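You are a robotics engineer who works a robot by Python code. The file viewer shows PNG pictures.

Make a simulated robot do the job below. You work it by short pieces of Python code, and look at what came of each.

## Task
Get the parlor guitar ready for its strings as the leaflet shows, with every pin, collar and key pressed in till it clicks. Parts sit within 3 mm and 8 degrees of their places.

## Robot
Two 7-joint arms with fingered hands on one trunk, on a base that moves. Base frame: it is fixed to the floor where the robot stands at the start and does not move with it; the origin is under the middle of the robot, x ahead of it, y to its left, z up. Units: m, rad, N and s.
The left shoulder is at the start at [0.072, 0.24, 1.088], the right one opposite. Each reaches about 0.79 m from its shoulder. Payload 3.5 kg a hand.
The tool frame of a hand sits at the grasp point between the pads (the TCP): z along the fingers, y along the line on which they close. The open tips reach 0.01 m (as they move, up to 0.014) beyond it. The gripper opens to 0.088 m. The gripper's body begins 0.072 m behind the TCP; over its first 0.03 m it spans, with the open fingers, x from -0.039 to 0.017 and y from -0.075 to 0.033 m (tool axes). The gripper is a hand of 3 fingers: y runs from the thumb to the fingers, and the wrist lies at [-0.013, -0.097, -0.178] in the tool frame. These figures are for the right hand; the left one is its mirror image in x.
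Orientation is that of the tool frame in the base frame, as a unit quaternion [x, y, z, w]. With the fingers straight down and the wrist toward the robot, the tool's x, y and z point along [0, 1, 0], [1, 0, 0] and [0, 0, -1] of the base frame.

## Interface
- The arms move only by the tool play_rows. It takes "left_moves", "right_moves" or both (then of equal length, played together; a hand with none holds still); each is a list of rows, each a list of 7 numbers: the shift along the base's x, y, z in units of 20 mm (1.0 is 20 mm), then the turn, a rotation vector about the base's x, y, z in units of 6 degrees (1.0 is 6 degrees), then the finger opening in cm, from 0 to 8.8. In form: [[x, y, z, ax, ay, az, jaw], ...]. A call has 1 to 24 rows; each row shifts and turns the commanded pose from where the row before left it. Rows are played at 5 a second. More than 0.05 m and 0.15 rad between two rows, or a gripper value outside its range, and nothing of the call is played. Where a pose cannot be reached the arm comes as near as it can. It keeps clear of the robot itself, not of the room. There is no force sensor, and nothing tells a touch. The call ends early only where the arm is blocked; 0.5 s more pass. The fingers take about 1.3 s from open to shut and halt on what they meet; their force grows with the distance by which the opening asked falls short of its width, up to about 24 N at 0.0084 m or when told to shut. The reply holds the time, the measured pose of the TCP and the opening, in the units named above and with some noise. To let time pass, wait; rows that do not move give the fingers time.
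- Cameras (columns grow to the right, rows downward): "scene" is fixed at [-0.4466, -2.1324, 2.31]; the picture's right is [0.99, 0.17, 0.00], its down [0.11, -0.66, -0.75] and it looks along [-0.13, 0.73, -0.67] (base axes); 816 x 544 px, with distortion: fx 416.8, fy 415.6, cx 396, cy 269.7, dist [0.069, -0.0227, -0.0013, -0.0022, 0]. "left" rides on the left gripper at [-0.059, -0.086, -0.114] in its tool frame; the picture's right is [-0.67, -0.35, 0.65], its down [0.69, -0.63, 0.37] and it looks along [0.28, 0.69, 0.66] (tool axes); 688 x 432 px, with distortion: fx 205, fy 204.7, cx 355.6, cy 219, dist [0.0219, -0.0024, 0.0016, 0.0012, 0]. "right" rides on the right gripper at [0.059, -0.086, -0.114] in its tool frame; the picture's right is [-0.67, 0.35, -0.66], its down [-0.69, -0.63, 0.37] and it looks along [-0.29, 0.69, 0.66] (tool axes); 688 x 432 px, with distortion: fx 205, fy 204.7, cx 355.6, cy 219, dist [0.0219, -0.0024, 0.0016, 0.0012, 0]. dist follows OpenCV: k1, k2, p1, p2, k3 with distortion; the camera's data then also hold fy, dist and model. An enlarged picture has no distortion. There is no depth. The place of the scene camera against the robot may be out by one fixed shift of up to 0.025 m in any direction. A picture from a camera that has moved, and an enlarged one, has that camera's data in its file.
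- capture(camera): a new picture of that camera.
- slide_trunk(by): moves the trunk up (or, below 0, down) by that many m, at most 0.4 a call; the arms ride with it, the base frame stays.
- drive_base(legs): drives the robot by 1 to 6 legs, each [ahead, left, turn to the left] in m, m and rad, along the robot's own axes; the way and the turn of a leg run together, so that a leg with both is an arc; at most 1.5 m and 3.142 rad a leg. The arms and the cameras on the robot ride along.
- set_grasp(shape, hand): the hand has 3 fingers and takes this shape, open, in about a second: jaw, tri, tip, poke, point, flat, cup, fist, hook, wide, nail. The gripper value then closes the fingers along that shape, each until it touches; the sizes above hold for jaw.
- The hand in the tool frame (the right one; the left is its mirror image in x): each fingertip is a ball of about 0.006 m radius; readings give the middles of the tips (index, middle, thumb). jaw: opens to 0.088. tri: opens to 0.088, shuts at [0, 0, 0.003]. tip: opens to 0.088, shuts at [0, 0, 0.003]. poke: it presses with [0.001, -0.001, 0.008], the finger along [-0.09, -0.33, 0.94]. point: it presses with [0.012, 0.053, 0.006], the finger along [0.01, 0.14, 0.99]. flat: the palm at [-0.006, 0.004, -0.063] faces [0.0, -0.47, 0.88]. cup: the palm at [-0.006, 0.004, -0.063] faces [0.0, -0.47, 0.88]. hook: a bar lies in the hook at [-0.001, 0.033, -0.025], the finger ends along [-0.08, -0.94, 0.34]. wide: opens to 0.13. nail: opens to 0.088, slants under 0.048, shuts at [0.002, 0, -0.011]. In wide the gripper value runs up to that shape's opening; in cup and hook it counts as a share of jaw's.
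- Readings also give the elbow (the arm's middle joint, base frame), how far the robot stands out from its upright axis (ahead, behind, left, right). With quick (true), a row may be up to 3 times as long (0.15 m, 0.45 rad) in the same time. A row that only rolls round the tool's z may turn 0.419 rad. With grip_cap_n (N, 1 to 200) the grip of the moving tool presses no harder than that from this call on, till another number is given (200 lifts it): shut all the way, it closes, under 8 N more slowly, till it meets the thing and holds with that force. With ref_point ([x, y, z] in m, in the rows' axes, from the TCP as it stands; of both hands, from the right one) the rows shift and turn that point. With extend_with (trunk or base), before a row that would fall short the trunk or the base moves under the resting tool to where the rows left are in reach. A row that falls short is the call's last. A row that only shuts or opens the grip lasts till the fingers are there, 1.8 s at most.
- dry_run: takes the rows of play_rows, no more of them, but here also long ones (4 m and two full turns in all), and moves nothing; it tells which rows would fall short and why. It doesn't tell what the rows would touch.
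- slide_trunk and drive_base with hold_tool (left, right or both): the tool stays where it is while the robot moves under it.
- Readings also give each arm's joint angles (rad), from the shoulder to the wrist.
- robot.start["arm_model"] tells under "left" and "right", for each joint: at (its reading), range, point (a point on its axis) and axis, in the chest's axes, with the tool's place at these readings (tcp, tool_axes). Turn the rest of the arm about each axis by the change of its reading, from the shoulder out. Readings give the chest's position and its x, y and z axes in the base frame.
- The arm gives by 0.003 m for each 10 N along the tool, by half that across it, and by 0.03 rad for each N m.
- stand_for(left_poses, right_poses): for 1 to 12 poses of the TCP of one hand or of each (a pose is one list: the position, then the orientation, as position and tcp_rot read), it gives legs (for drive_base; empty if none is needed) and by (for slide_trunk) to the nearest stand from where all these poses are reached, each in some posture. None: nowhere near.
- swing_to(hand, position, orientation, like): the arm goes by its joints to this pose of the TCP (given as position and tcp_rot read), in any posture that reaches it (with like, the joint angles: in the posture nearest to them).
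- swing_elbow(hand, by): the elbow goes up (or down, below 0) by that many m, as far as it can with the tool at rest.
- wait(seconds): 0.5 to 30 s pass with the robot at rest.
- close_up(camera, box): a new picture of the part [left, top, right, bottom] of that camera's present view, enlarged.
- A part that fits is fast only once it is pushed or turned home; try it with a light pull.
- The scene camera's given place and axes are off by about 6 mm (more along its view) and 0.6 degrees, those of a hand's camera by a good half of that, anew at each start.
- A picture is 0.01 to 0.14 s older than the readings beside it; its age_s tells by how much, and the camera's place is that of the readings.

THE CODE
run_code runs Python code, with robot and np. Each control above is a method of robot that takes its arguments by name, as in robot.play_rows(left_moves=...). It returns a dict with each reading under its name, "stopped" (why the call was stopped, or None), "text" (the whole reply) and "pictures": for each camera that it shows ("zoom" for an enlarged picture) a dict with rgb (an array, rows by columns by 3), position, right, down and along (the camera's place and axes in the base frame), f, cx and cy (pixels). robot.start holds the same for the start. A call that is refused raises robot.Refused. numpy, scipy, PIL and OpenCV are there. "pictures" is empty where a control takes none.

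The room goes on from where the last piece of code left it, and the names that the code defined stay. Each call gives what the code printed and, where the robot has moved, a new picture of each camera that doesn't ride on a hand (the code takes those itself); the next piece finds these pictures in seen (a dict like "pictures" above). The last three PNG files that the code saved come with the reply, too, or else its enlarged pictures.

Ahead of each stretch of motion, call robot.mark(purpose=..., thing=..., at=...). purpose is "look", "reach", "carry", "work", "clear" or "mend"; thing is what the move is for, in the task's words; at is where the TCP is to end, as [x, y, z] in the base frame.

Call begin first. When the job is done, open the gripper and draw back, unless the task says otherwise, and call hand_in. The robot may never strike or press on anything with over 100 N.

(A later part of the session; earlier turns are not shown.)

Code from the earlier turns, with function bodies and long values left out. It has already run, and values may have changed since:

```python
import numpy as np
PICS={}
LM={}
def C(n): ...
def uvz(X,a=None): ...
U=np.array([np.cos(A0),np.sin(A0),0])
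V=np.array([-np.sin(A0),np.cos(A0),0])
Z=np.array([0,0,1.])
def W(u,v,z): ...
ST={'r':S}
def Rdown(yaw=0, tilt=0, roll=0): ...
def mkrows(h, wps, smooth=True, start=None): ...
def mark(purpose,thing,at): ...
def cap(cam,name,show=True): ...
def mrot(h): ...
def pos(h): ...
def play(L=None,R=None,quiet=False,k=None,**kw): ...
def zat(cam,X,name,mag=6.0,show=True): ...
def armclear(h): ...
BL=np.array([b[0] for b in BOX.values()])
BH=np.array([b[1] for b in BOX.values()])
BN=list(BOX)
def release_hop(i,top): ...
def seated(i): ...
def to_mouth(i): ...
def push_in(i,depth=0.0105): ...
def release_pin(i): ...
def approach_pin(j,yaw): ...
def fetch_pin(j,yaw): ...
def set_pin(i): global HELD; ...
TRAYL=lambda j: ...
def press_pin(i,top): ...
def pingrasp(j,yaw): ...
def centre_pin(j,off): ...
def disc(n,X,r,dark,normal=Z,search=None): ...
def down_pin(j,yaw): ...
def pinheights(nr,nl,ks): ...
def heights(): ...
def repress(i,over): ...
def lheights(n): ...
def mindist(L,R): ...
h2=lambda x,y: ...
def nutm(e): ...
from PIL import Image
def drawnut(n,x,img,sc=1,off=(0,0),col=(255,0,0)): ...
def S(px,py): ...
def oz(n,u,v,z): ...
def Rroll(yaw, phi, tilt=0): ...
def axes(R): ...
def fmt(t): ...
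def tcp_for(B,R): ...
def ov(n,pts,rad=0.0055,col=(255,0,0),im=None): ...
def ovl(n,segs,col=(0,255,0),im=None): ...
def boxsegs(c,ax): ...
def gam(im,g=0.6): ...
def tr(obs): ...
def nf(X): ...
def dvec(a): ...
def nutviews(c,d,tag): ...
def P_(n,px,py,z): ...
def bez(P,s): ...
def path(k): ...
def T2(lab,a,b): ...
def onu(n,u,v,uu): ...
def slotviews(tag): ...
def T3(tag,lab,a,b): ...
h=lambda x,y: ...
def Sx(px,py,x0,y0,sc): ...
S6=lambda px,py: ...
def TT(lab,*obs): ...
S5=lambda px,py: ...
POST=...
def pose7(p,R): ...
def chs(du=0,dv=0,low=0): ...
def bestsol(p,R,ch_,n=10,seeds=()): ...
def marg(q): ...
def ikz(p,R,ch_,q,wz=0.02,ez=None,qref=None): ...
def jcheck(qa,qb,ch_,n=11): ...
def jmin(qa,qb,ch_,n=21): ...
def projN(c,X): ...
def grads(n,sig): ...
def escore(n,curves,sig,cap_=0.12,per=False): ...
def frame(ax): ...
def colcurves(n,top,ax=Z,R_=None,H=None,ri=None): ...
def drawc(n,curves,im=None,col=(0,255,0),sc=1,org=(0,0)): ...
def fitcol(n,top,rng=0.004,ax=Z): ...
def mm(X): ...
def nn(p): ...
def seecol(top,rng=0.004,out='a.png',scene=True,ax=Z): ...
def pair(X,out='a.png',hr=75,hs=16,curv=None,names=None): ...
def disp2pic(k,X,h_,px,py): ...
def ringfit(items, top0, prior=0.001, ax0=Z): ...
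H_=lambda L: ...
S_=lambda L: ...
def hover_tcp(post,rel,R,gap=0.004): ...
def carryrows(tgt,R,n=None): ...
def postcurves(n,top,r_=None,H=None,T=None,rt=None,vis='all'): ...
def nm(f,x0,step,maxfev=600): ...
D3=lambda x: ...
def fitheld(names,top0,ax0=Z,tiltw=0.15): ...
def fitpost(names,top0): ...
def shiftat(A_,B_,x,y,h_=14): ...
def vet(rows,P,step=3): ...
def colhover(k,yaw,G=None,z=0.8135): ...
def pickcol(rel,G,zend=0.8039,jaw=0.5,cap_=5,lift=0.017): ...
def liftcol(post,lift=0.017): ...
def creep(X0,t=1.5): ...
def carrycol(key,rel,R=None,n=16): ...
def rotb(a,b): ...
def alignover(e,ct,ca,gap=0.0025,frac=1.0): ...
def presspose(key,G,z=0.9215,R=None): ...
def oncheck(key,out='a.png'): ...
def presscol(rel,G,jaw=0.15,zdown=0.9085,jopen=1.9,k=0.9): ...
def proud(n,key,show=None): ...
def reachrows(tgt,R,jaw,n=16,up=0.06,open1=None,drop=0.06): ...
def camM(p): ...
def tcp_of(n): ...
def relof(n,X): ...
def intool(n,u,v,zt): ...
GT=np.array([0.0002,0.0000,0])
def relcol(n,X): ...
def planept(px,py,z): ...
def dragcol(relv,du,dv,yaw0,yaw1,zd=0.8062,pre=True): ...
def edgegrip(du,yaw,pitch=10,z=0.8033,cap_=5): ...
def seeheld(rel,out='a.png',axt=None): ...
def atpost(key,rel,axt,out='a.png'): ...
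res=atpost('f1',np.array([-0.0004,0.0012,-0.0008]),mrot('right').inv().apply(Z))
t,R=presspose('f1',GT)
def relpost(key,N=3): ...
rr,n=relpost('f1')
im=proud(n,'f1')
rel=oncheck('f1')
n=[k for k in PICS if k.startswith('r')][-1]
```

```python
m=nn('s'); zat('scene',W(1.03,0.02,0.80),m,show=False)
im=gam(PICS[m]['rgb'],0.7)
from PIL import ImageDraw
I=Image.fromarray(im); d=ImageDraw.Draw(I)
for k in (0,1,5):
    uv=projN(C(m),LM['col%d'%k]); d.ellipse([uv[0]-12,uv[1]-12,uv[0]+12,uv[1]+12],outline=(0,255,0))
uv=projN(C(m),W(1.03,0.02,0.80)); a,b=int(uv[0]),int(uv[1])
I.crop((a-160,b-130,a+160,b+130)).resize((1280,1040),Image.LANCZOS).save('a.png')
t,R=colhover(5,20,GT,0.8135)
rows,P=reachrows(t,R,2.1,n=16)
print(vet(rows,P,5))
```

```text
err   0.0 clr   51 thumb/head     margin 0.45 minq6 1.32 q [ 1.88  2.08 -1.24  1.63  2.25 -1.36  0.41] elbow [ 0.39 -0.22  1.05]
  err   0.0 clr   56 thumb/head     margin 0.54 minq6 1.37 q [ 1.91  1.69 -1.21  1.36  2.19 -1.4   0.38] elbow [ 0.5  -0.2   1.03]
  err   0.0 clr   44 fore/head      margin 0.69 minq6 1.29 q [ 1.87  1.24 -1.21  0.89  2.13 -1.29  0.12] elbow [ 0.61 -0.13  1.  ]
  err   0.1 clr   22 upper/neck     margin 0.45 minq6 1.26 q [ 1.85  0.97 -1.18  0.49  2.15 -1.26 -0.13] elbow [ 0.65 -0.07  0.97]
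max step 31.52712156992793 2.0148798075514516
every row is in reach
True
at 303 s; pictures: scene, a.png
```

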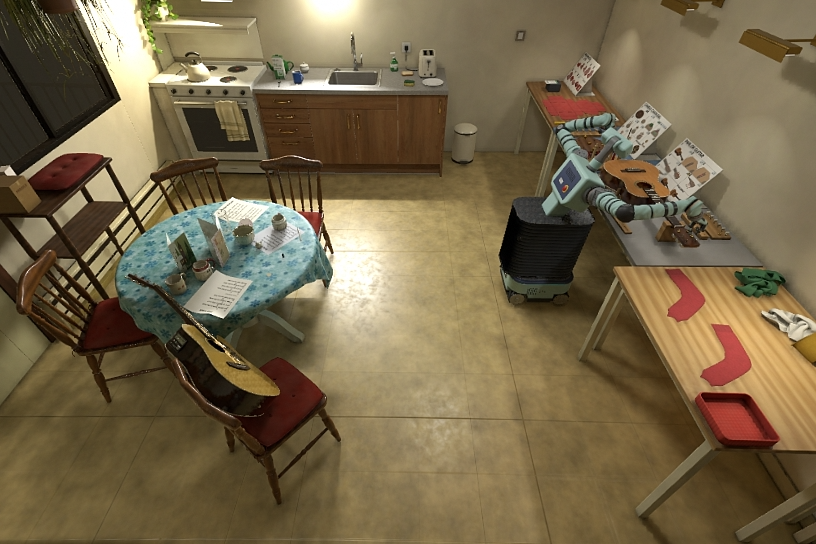

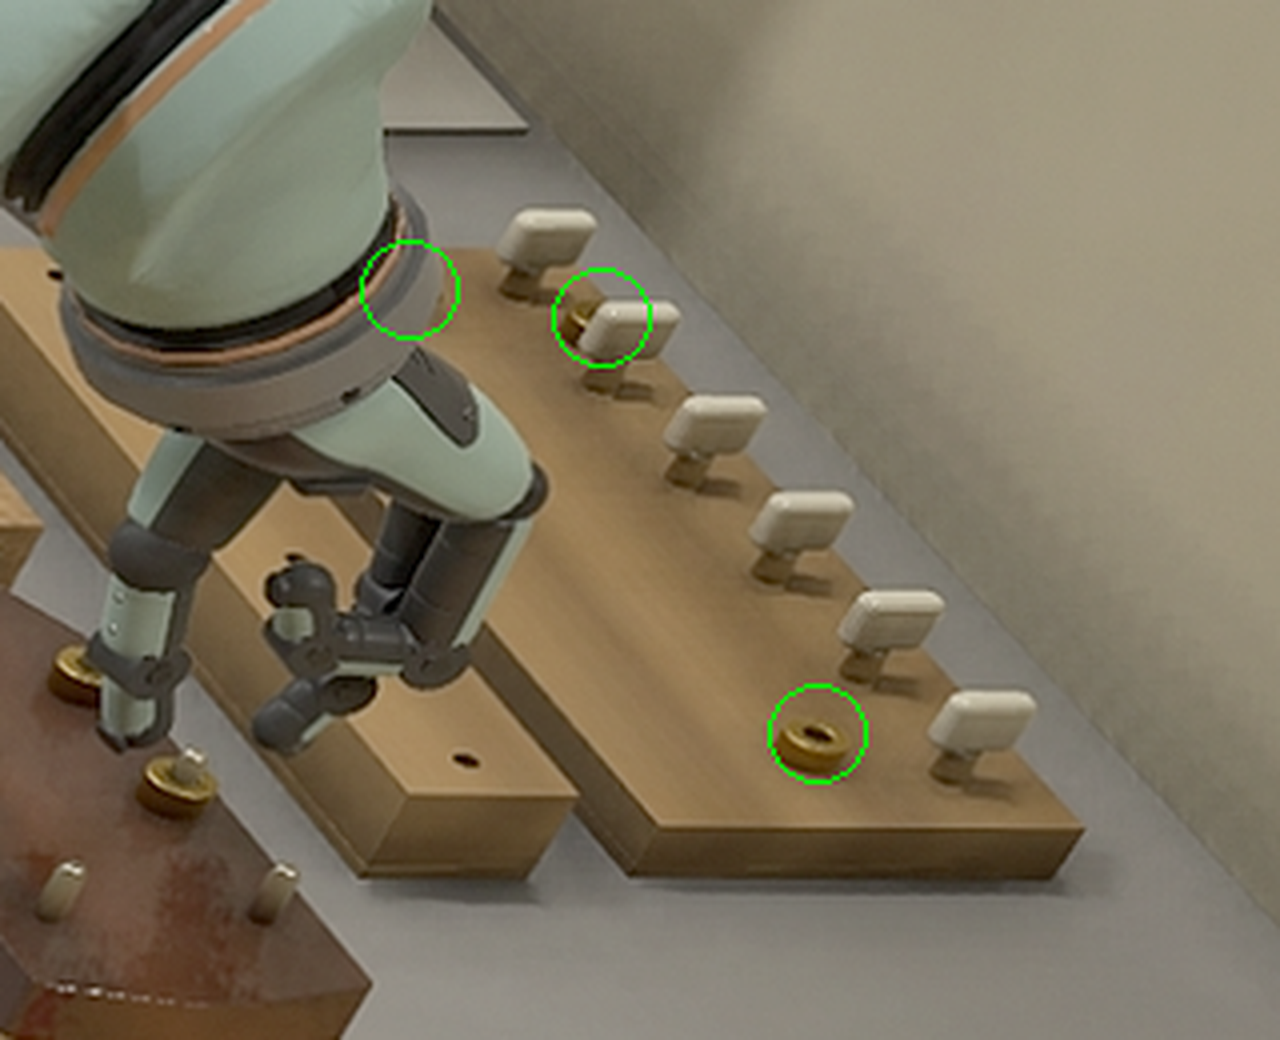

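```python
mark('reach','collar',t)
play(R=rows); print(armclear('right'))
X,n=seecol(LM['col5']); relv=relcol(n,X); print(np.round(relv*1000,1),ST['r']['right_fingertips'])
```

```text
right meas [1022.1  -70.   814.6] est [1021.6  -71.1  813.5] drot [ 0.22  0.27 -0.24] open 0.0205 elbow [ 0.647 -0.075  0.97 ] q [1.848, 1.007, -1.19, 0.545, 2.155, -1.253, -0.099] t 307.9
(np.float64(0.027068156453333984), 'upper/neck')
collar [1021.4  -71.3  804.2] score 0.62 in tool [-1.1 -1.1 10.4]
z true 815.0
[-1.1 -0.7 10.8] [[0.0, 0.0159, 0.0043], [-0.0074, -0.0025, -0.0398], [-0.0004, -0.0165, 0.0018]]
at 308 s; pictures: scene, a.png
```

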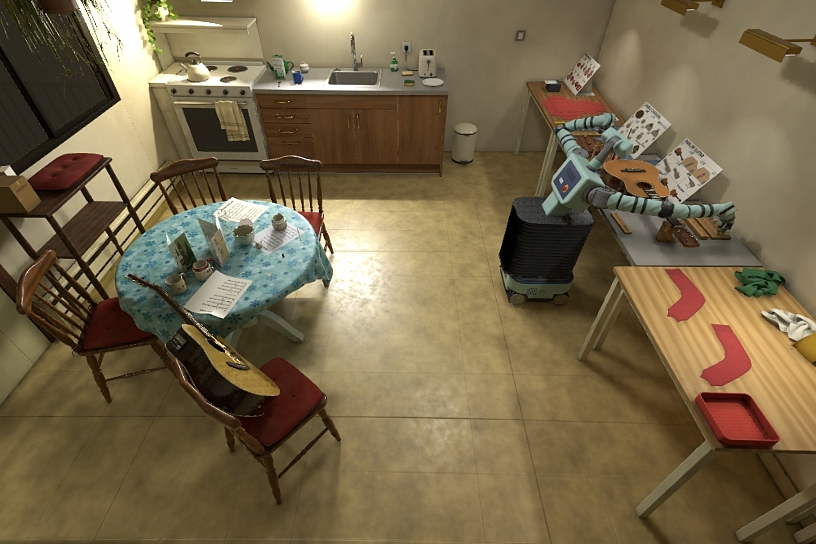

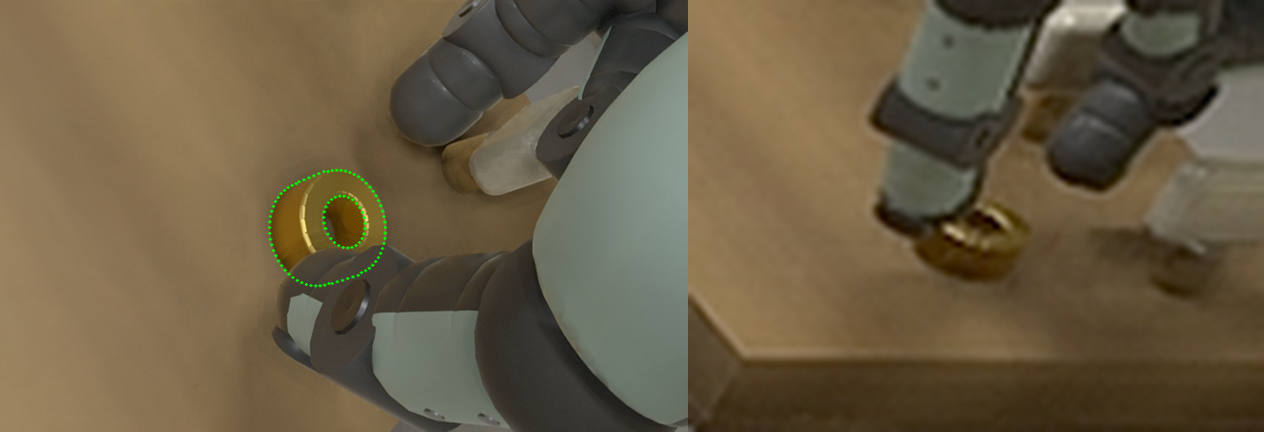

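```python
mark('work','collar',W(0.9794,-0.0713,0.8062))
dragcol(relv,0.9794-uvz(X)[0],0,20,0,pre=False)
X,n=seecol(W(0.9794,-0.0713,0.8042)); print(np.round(relof(n,X)*1000,1),ST['r']['right_fingertips'])
```

```text
right meas [979.8 -74.1 806.3] est [979.7 -71.7 806.2] drot [-0.26 -0.17  0.24] open 0.011 elbow [ 0.591 -0.144  0.998] q [1.859, 1.321, -1.436, 1.216, 1.775, -0.998, 0.672] t 311.4
[[0.0003, 0.0104, 0.0033], [-0.0069, -0.0035, -0.0431], [0.0003, -0.0129, 0.002]] 0.011
collar [979.5 -73.9 804.2] score 0.48 in tool [ 0.2 -0.3  2.1]
[-0.7 -0.2  1.9] [[0.0003, 0.0104, 0.0033], [-0.0069, -0.0035, -0.0431], [0.0003, -0.0129, 0.002]]
at 311 s; pictures: scene, a.png
```

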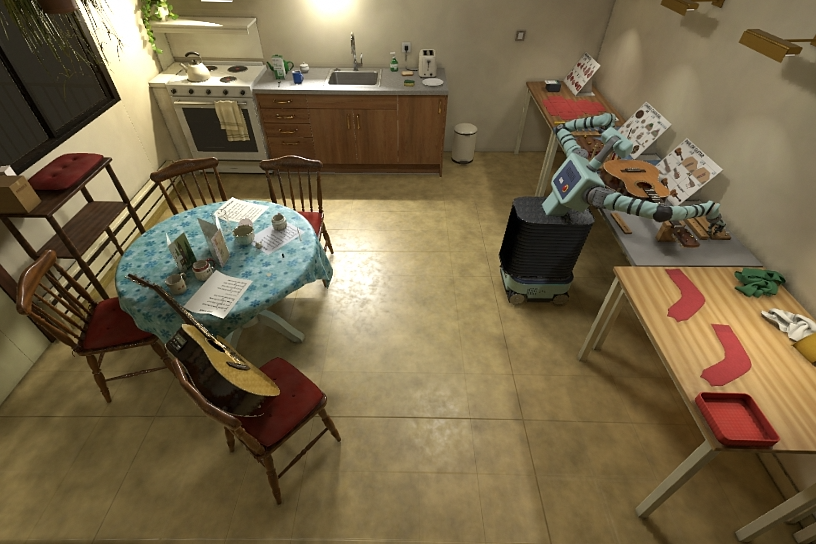

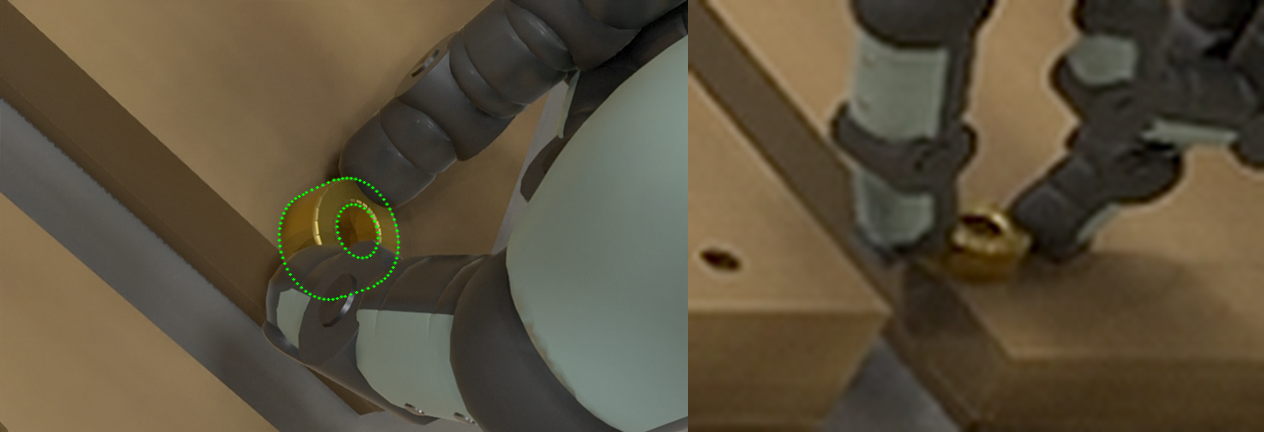

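```python
mark('reach','collar',W(0.978,-0.073,0.8033))
p0=pos('right')-0.0013*U-0.0008*V; p1=p0.copy(); p1[2]=0.8033
wp=[dict(p=p0,n=1),dict(d=0*Z,jaw=1.8,n=1),dict(p=p1-0.0003*U,R=Rdown(0,10),n=2)]
play(R=mkrows('right',wp,smooth=False),k=0,grip_cap_n=5)
X,n=seecol(W(0.978,-0.074,0.8042)); print(np.round(relof(n,X)*1000,1),ST['r']['right_fingertips'])
```

```text
right meas [977.7 -73.8 802.5] est [978.1 -73.2 803.3] drot [-0.29 -0.06 -0.15] open 0.0186 elbow [ 0.572 -0.164  0.996] q [1.81, 1.4, -1.44, 1.374, 1.534, -0.817, 0.815] t 313.2
collar [979.2 -74.9 804.2] score 0.65 in tool [-1.1  1.8 -1.4]
[-1.8  1.7  0.6] [[-0.0008, 0.0153, 0.0035], [-0.0067, -0.0031, -0.0417], [0.0, -0.0142, 0.0022]]
at 313 s; pictures: scene, a.png
```

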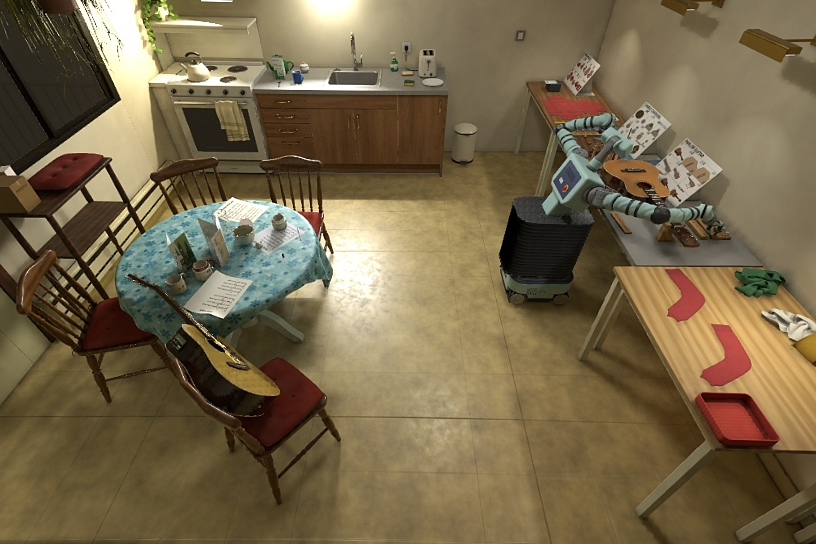

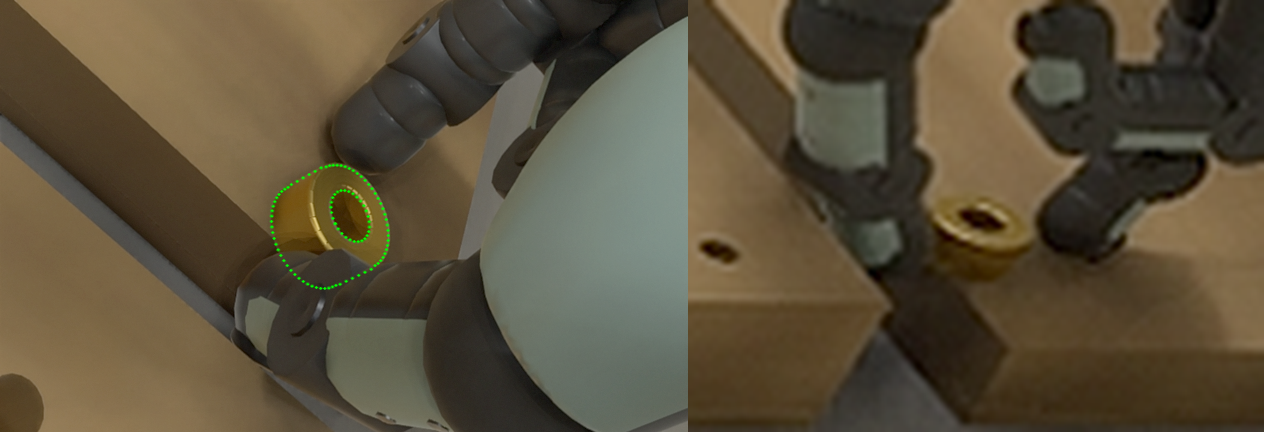

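```python
rv=relcol(n,X); print(np.round(rv*1000,1))
dv=float(np.clip(rv[0]-GT[0],-0.0012,0.0012))
play(R=mkrows('right',[dict(d=dv*V,n=1),dict(d=0*Z,jaw=0.7,n=1),dict(d=0*Z,n=1)],smooth=False),k=0,grip_cap_n=5); print(ST['r']['right_fingertips'],ST['r']['right_opening'])
if ST['r']['right_opening']<0.0128:
    mark('carry','collar',POST['f2']+0.012*Z)
    play(R=mkrows('right',[dict(d=0.006*Z,n=1),dict(d=0.012*Z,n=1)],smooth=False),k=0.2)
    rel,axt=seeheld(np.array([0,0.001,-0.001])); print(ST['r']['right_opening'])
```

```text
z true 803.7
[-1.2  1.  -0.3]
right meas [978.7 -75.7 804.7] est [978.1 -74.4 803.3] drot [-0.21 -0.16 -0.22] open 0.0101 elbow [ 0.574 -0.165  0.999] q [1.81, 1.401, -1.438, 1.367, 1.545, -0.817, 0.803] t 314.6
[[0.0006, 0.01, 0.0032], [-0.0063, -0.0033, -0.0446], [-0.0009, -0.011, 0.0012]] 0.0101
right meas [977.6 -74.3 821.3] est [978.1 -74.4 821.3] drot [-0.21 -0.16 -0.22] open 0.01 elbow [ 0.571 -0.164  1.003] q [1.838, 1.408, -1.422, 1.368, 1.578, -0.862, 0.796] t 315.4
held [978.7 -73.  822.4] [0.123 0.029 0.992] tilt 7.3 score 0.76 tool [ 1.   0.5 -1.7]
0.01
at 315 s; pictures: scene, a.png
```

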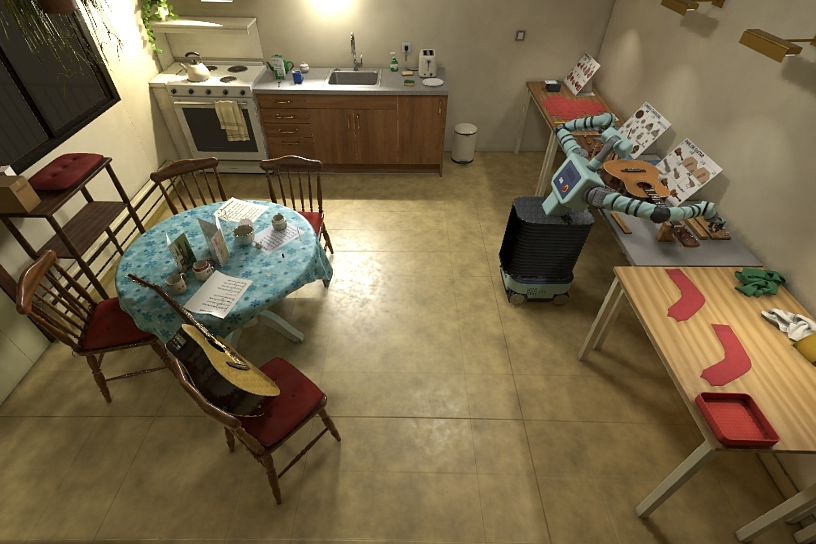

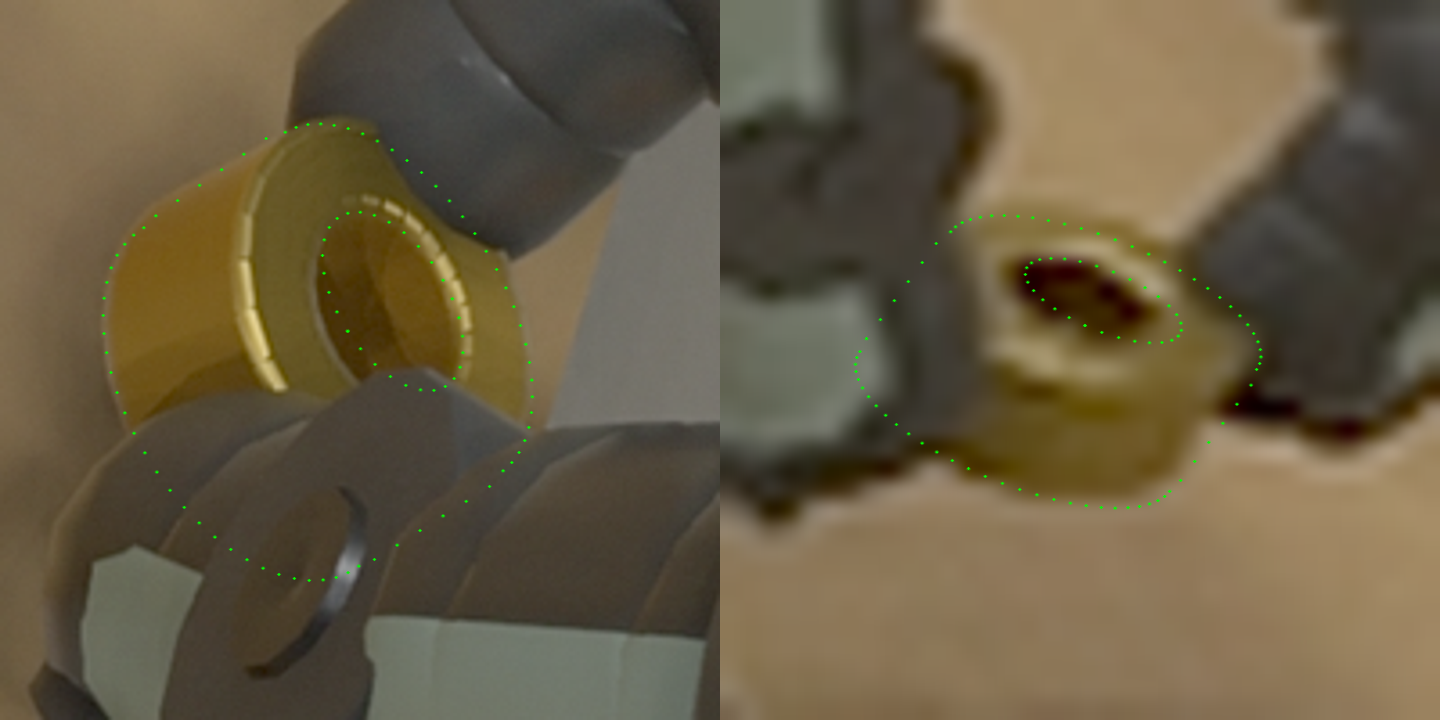

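```python
ok=carrycol('f2',np.array([0.0003,0.0008,-0.0012]),Rdown(0,16),n=17)
if ok: res=atpost('f2',rel,axt)
```

```text
err   0.0 clr   42 fore/head      margin 1.10 minq6 0.90 q [ 1.86  1.43 -1.41  1.38  1.61 -0.9   0.78] elbow [ 0.57 -0.17  1.01]
  err   0.0 clr   48 fore/head      margin 0.57 minq6 0.90 q [ 1.92  1.99 -1.33  1.66  2.   -1.01  0.45] elbow [ 0.41 -0.22  1.04]
  err   0.0 clr   38 thumb/head     margin 0.29 minq6 0.87 q [ 1.95  2.28 -1.5   1.71  2.24 -0.87  0.05] elbow [ 0.33 -0.22  1.04]
  err   0.0 clr   35 thumb/head     margin 0.28 minq6 0.86 q [ 1.95  2.28 -1.51  1.72  2.23 -0.86  0.04] elbow [ 0.32 -0.22  1.04]
max step 37.09350697081929 0.4560535973494592
every row is in reach
right meas [ 744.7 -269.8  927.3] est [ 745.8 -268.1  926.8] drot [-0.19  0.28  0.06] open 0.01 elbow [ 0.324 -0.216  1.032] q [2.032, 2.285, -1.55, 1.707, 2.21, -0.904, 0.059] t 319.3
0.01 (np.float64(0.03793259012066098), 'thumb/head')
collar [ 746.2 -267.3  928.7] [-0.041  0.066  0.997] 0.84 tool [ 1.2  1.  -0.9]
post [ 747.2 -267.8  917.4] 1.35
post top - collar bottom centre [ 0.6 -0.  -3.9]
at 319 s; pictures: scene, a.png
```

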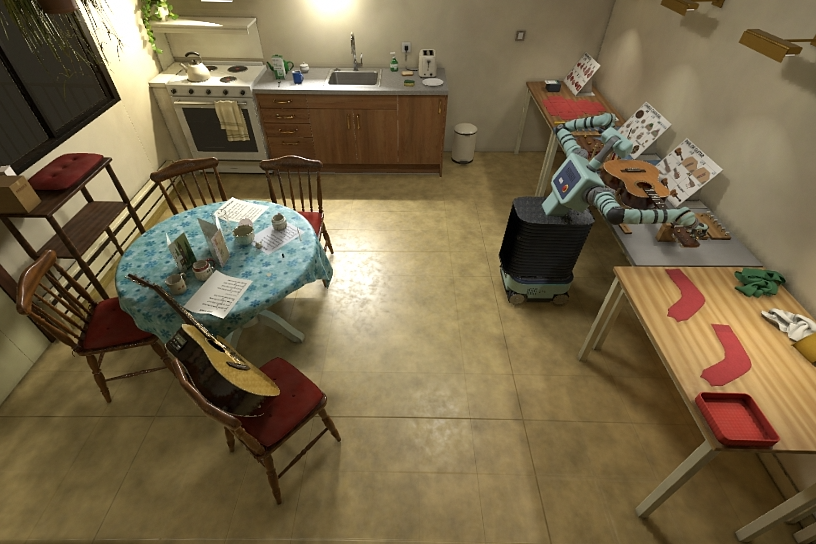

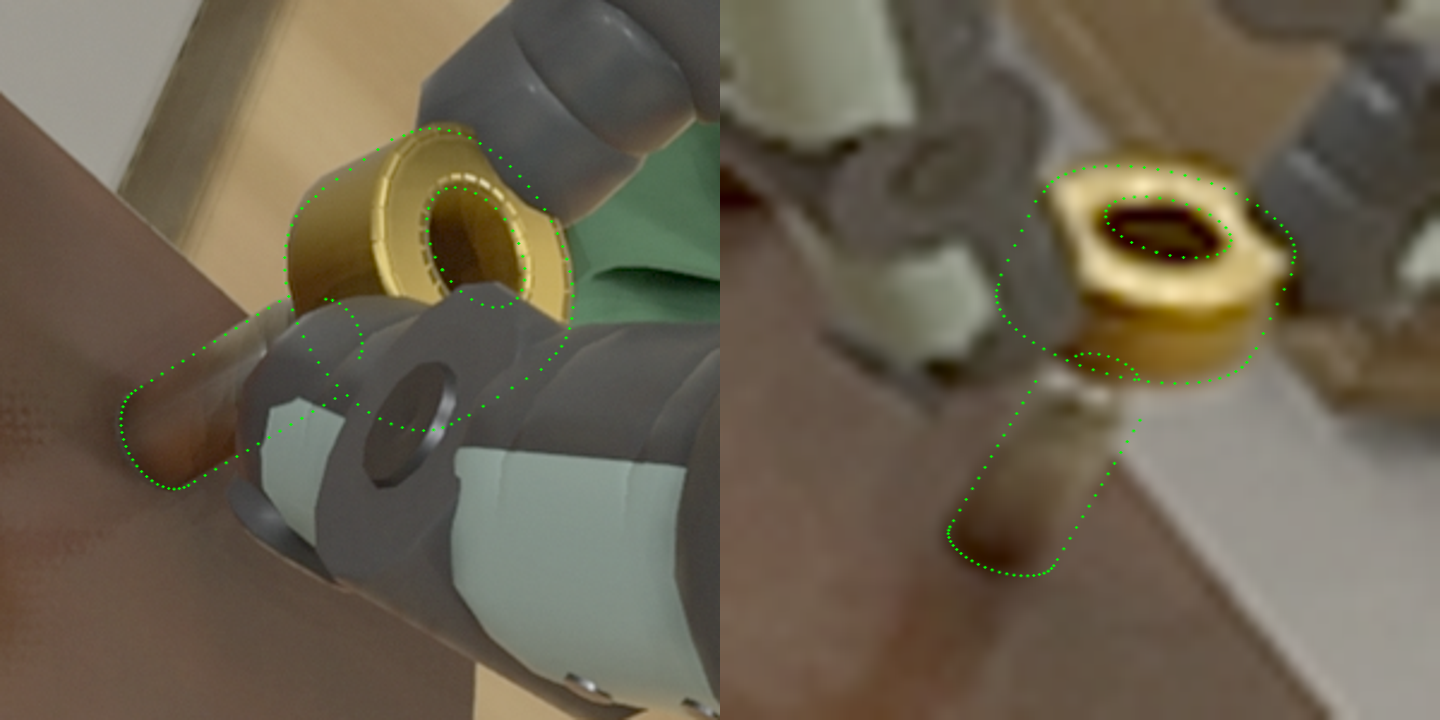

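```python
e,ct,ca=res
play(R=mkrows('right',[dict(d=0.0004*U-0.003*Z,n=1),dict(d=-0.009*Z,n=3)],smooth=False),k=0.0)
res=atpost('f2',rel,axt)
```

```text
right meas [ 745.6 -270.1  913.2] est [ 745.4 -269.3  915.2] drot [-0.11  0.17 -0.15] open 0.0103 elbow [ 0.323 -0.218  1.035] q [2.023, 2.288, -1.583, 1.723, 2.197, -0.855, 0.037] t 320.4
collar [ 746.9 -266.5  915.9] [-0.062  0.042  0.997] 0.78 tool [ 1.1  0.6 -1.1]
post [ 746.8 -268.1  917.3] 1.27
post top - collar bottom centre [-0.5 -1.3  8.9]
at 320 s; pictures: scene, a.png
```

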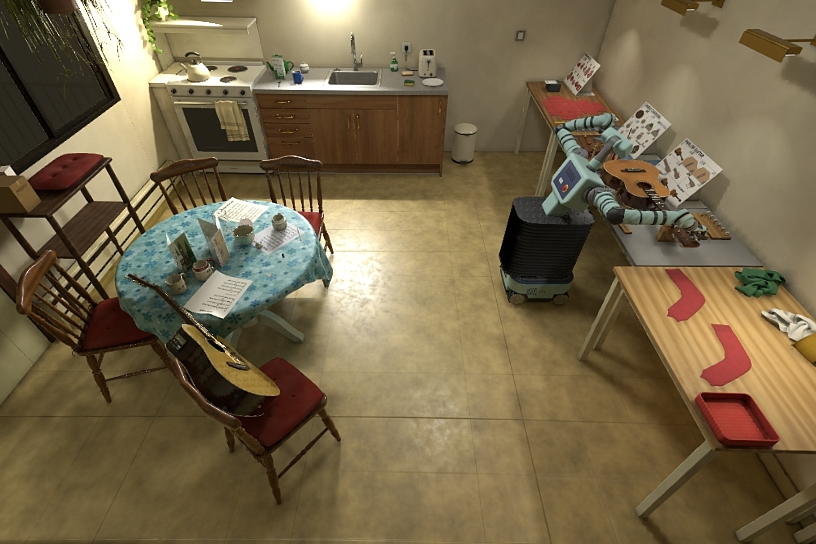

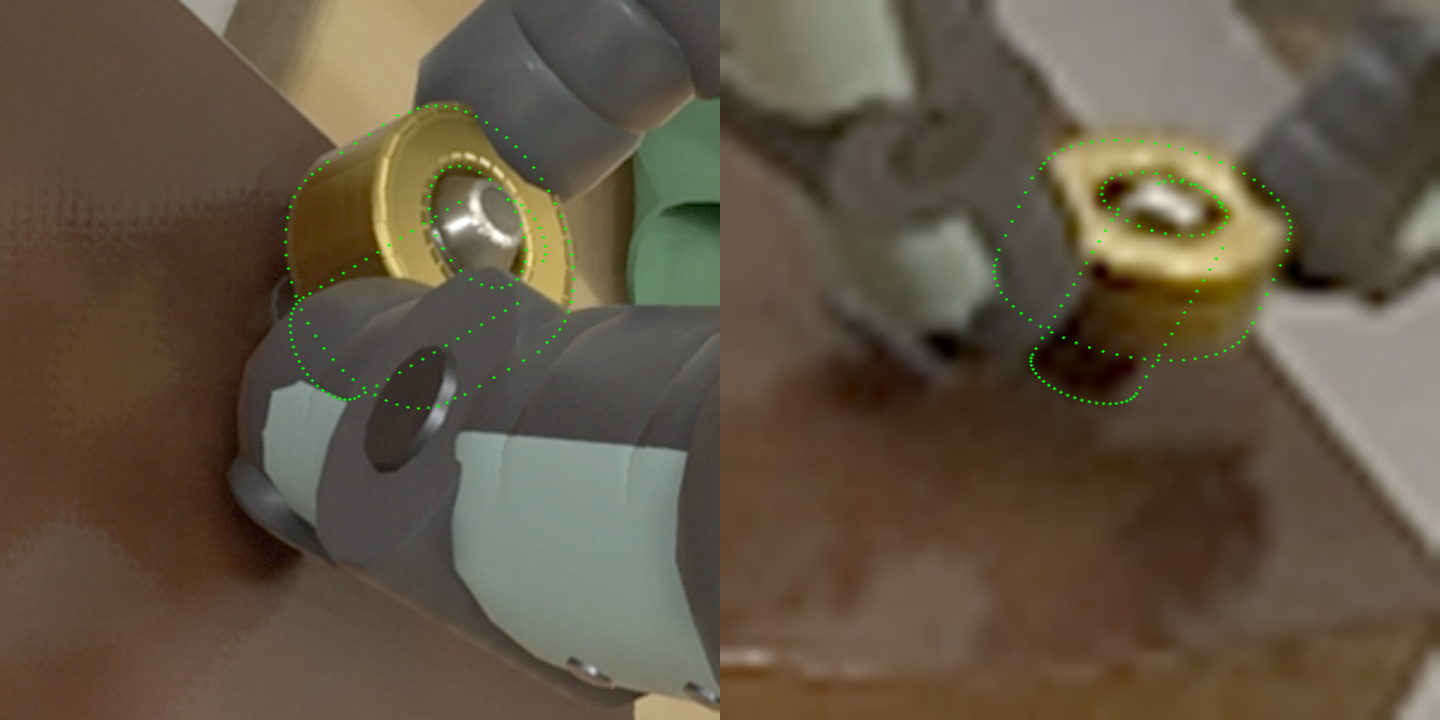

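```python
def release_press(key,jaw=0.2):
    t,R=presspose(key,GT)
    mark('reach','collar',t)
    play(R=mkrows('right',[dict(d=0*Z,jaw=1.9,n=1),dict(p=t,R=R,n=3)],smooth=False),k=0.2)
    rr,n=relpost(key,1); print(np.round(rr*1000,1)); im=proud(n,key)
    return rr[0],im
def press_check(key,rel,im,k=0.6):
    presscol(rel,GT,jaw=0.2,k=k)
    n=nn('r'); zat('right',POST[key]-0.007*Z,n,mag=6,show=False)
    Image.fromarray(np.hstack([im,proud(n,key)])).save('b.png')
rel,im=release_press('f2')
if abs(rel[0])<0.002 and abs(rel[1])<0.0025: press_check('f2',rel,im)
```

```text
right meas [ 746.7 -268.   919.9] est [ 746.2 -268.   921.5] drot [-0.01 -0.16 -0.08] open 0.0168 elbow [ 0.369 -0.222  1.042] q [1.944, 2.128, -1.41, 1.543, 2.288, -1.295, 0.234] t 322.5
[[0.7 0.2 9.4]]
r408 f2 proud [6.15 0.  ] 0.47 0.36
right meas [ 746.  -266.3  915.4] est [ 746.4 -267.7  908.5] drot [-0.14 -0.69 -0.22] open 0.0032 elbow [ 0.368 -0.219  1.045] q [1.93, 2.131, -1.428, 1.559, 2.278, -1.246, 0.22] t 324.0
pressed: give 6.9 0.0032 [[0.0018, 0.0076, 0.0035], [-0.0078, -0.0033, -0.0392], [-0.0016, -0.0096, 0.003]]
right meas [ 745.4 -267.1  925.1] est [ 746.4 -267.7  924.5] drot [-0.1  -0.2  -0.22] open 0.0196 elbow [ 0.369 -0.22   1.045] q [1.936, 2.128, -1.391, 1.545, 2.29, -1.304, 0.244] t 324.9
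r410 f2 proud [6.8  0.36] 0.43 0.35
at 325 s; pictures: scene, x.png, b.png
```

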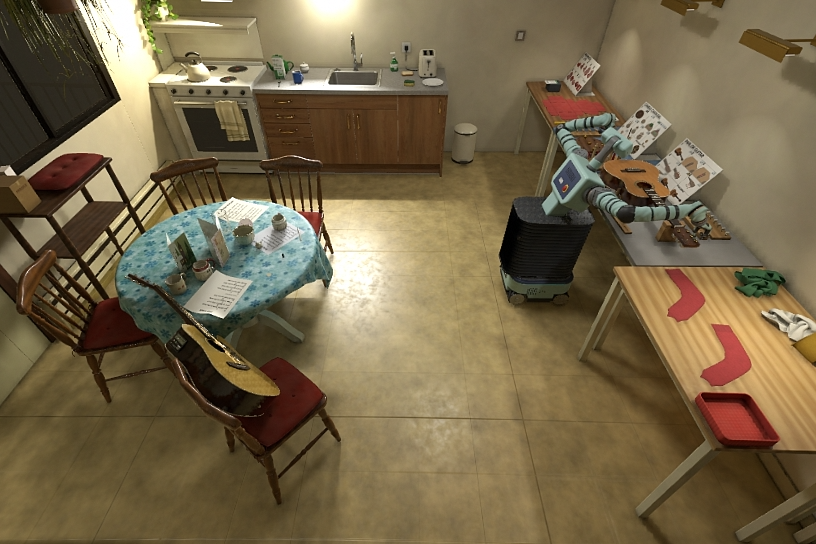

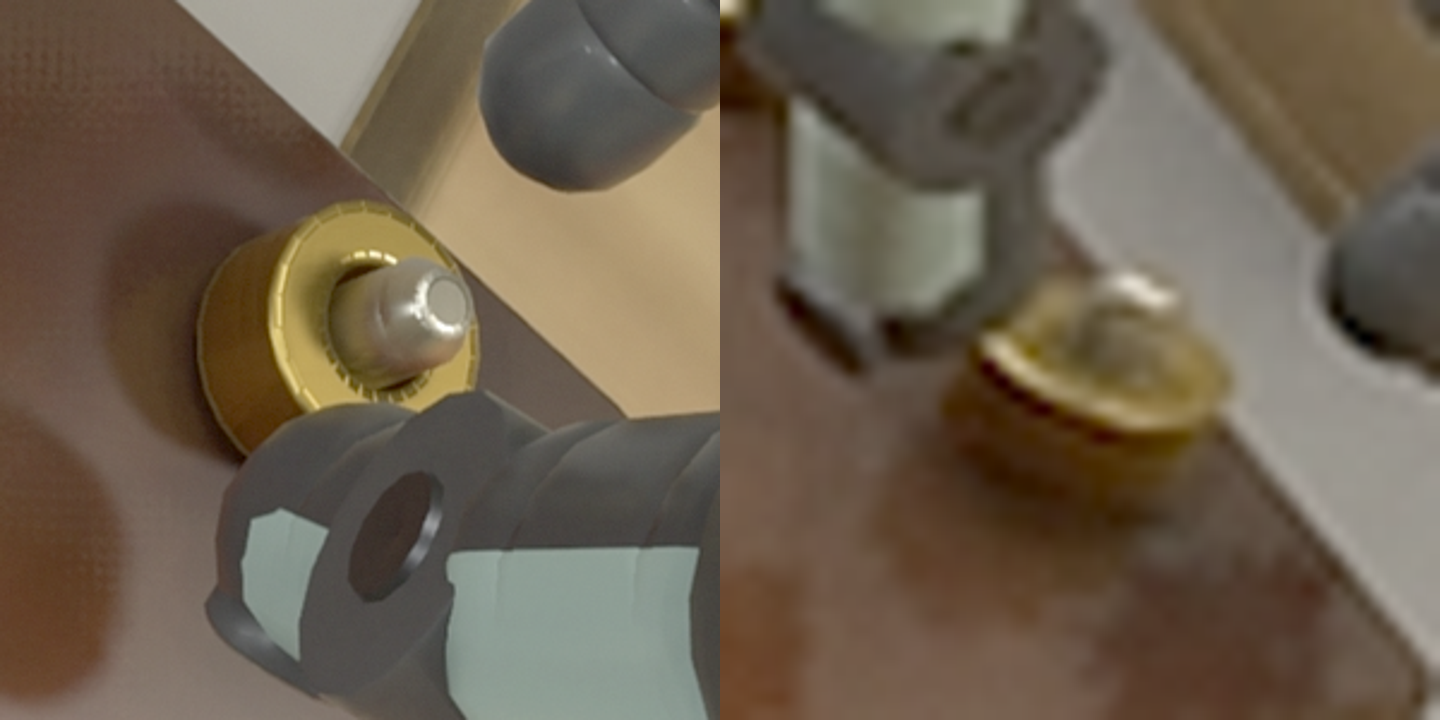

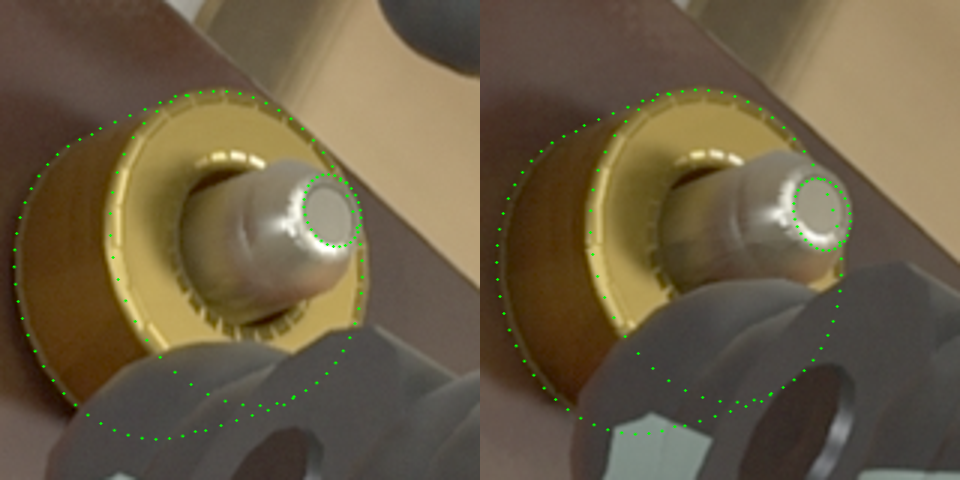

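```python
for yaw in (-20,-10,0):
    t,R=colhover(0,yaw,GT,0.8135)
    rows,P=reachrows(t,R,2.1,n=18)
    print(yaw,vet(rows,P,6))
```

```text
err   0.0 clr   51 thumb/head     margin 0.46 minq6 1.33 q [ 1.94  2.08 -1.33  1.55  2.25 -1.36  0.36] elbow [ 0.39 -0.22  1.05]
  err   0.0 clr   56 thumb/head     margin 0.52 minq6 1.36 q [ 2.    1.66 -1.26  1.65  1.9  -1.51  1.12] elbow [ 0.51 -0.19  1.04]
  err   0.0 clr   50 cam/leaf       margin 0.88 minq6 1.52 q [ 2.03  1.03 -1.37  1.27  1.65 -1.55  1.52] elbow [ 0.65 -0.07  1.02]
  err   0.0 clr  -15 cam/leaf       margin 0.93 minq6 1.45 q [ 1.99  0.79 -1.4   0.97  1.57 -1.45  1.48] elbow [ 0.67 -0.01  0.99]
max step 38.913892260976986 1.6496790503333287
every row is in reach
-20 True
  err   0.0 clr   51 thumb/head     margin 0.46 minq6 1.33 q [ 1.94  2.08 -1.33  1.54  2.26 -1.36  0.35] elbow [ 0.39 -0.22  1.05]
  err   0.0 clr   56 thumb/head     margin 0.52 minq6 1.36 q [ 2.    1.67 -1.27  1.63  1.94 -1.46  0.99] elbow [ 0.5  -0.2   1.04]
  err   0.0 clr   62 cam/leaf       margin 0.89 minq6 1.44 q [ 2.01  1.06 -1.36  1.28  1.67 -1.44  1.32] elbow [ 0.64 -0.08  1.02]
  err   0.0 clr  -10 cam/leaf       margin 0.97 minq6 1.33 q [ 1.97  0.83 -1.38  1.    1.59 -1.33  1.26] elbow [ 0.67 -0.02  0.99]
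max step 38.91474311258091 0.8214325850374214
every row is in reach
-10 True
  err   0.0 clr   51 thumb/head     margin 0.46 minq6 1.33 q [ 1.94  2.08 -1.34  1.54  2.27 -1.36  0.33] elbow [ 0.39 -0.22  1.05]
  err   0.0 clr   56 thumb/head     margin 0.52 minq6 1.36 q [ 1.99  1.68 -1.27  1.61  1.99 -1.42  0.86] elbow [ 0.5  -0.2   1.04]
  err   0.0 clr   66 upper/head     margin 0.91 minq6 1.34 q [ 2.    1.09 -1.35  1.27  1.71 -1.34  1.09] elbow [ 0.64 -0.09  1.01]
  err   0.0 clr    5 cam/leaf       margin 0.97 minq6 1.24 q [ 1.95  0.86 -1.37  1.01  1.64 -1.24  1.02] elbow [ 0.67 -0.03  0.99]
max step 38.915988188369624 0.010674622062196047
every row is in reach
0 True
at 325 s; pictures: scene
```

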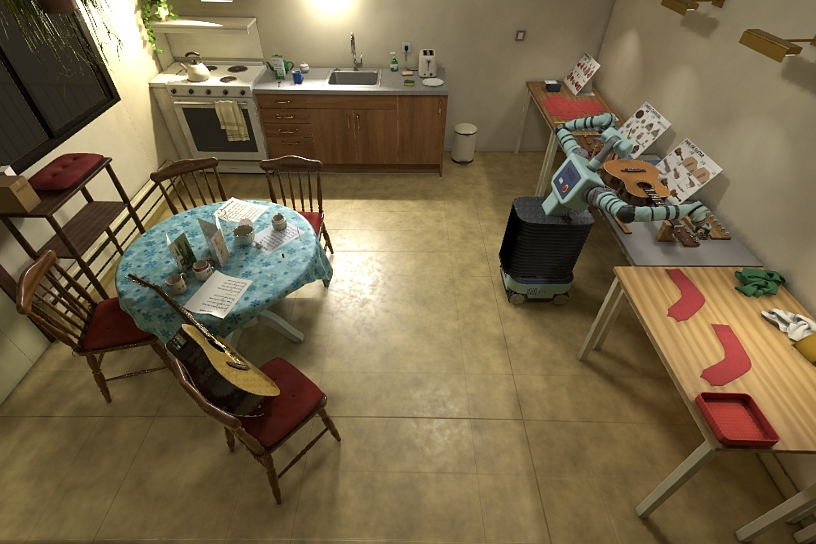

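```python
for a,b,c in zip(BN,BL,BH): print(a,b,c)
m=nn('s'); zat('scene',W(1.0,0.2,0.9),m,mag=3,show=False); Image.fromarray(gam(PICS[m]['rgb'],0.8)).save('a.png')
n=nn('r'); cap('right',n); l=nn('l'); cap('left',l)
Image.fromarray(np.vstack([gam(PICS[n]['rgb'],0.8),gam(PICS[l]['rgb'],0.8)])).resize((1032,1296)).save('b.png'); print(m,n,l)
print([k for k in LM])
```

```text
table [ 0.465 -0.32   0.7  ] [1.12  0.68  0.783]
neck [ 0.695 -0.14   0.875] [0.757 0.17  0.908]
head [ 0.683 -0.305  0.868] [ 0.765 -0.14   0.92 ]
rest [ 0.675 -0.125  0.78 ] [ 0.775 -0.08   0.897]
body [0.595 0.19  0.78 ] [0.86 0.36 0.9 ]
wall [ 1.12 -2.    0.  ] [2. 2. 2.]
trays [ 0.905 -0.11   0.78 ] [1.075 0.14  0.822]
candle [0.47 0.69 0.78] [1.1  1.3  0.99]
leaf [0.93 0.2  0.78] [1.12 0.56 0.93]
leaf2 [1.02 0.2  0.9 ] [1.12 0.56 1.07]
wood [ 0.35 -1.4   0.7 ] [ 1.12  -0.335  0.83 ]
rod [0.74 0.73 0.78] [0.79 0.79 1.12]
body0 [0.65 0.15 0.78] [0.8 0.2 0.9]
body2 [0.555 0.36  0.78 ] [0.9  0.66 0.9 ]
bridge [0.66 0.46 0.78] [0.8   0.51  0.918]
s411 r412 l413
['pin0', 'pin1', 'pin2', 'pin3', 'pin4', 'pin5', 'col0', 'col1', 'col2', 'col3', 'col4', 'col5', 'dot9', 'dot7', 'dot5', 'dot3', 'st1', 'st2', 'st3', 'st4', 'fbn', 'fbf', 'hole_n0', 'sad_af', 'sad_an', 'sad_bf', 'sad_bn', 'sslot_an', 'sslot_bn', 'nut_af', 'nut_an', 'nut_bf', 'nut_bn', 'nslot_an', 'nslot_bn', 'sslot_bf', 'key0', 'key1', 'key2', 'key3', 'key4', 'key5', 'bh0', 'bh1', 'bh2', 'bh3', 'bh4', 'bh5', 'bs_nn', 'bs_nt', 'bs_fn', 'bs_ft', 'sa_nn', 'sa_nt', 'sa_fn', 'sa_ft', 'bp0', 'bp1', 'bp2', 'th0', 'th1', 'th2', 'th3', 'th4', 'th5', 'bp3', 'bp4']
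at 325 s; pictures: r412.png, l413.png, b.png
```

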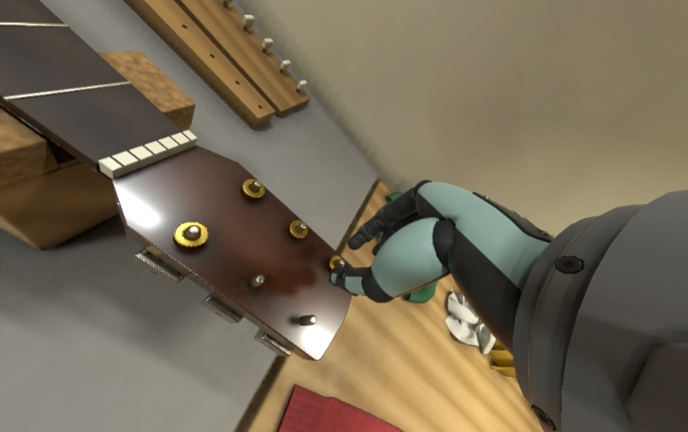

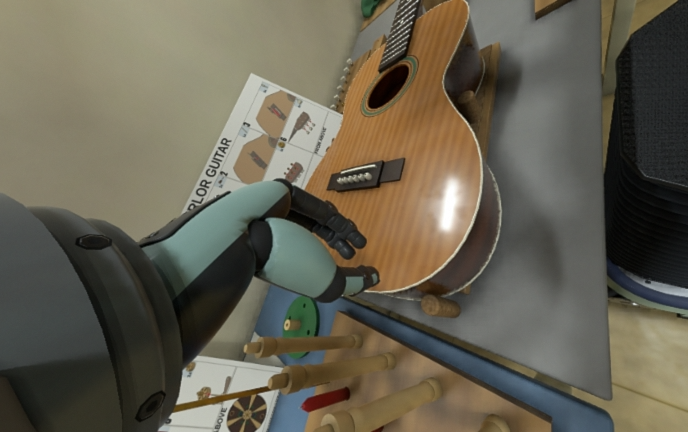

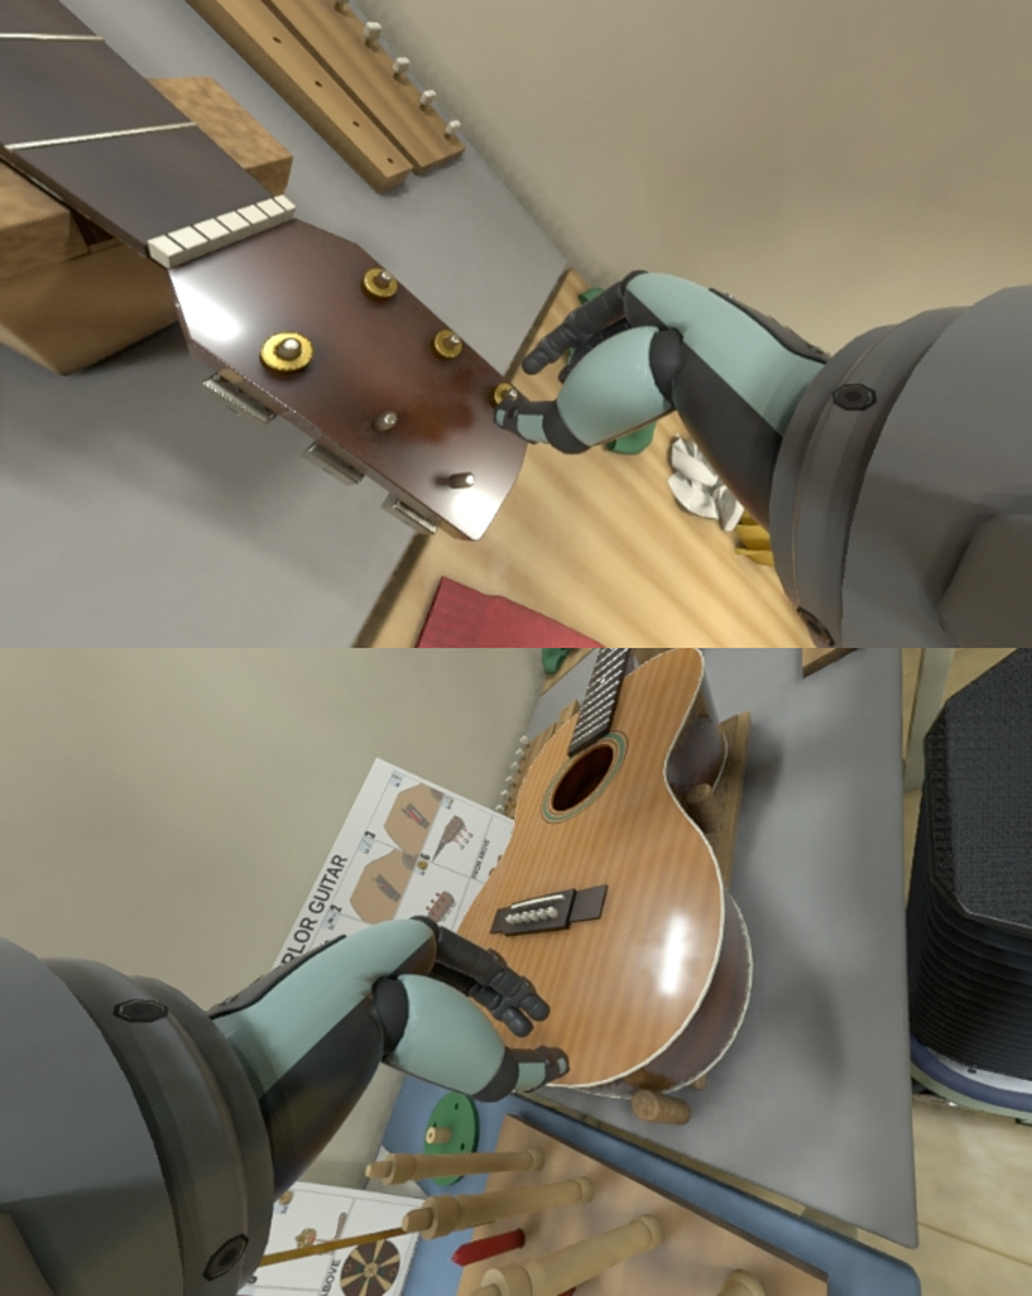

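View a.png

```text
The path a.png is not an absolute path, it should start with `/`. Maybe you meant /a.png?
```

```python
Image.fromarray(gam(PICS['s411']['rgb'],0.8)).resize((1632,1088),Image.LANCZOS).save('a.png')
```

```text
at 325 s; pictures: a.png
```

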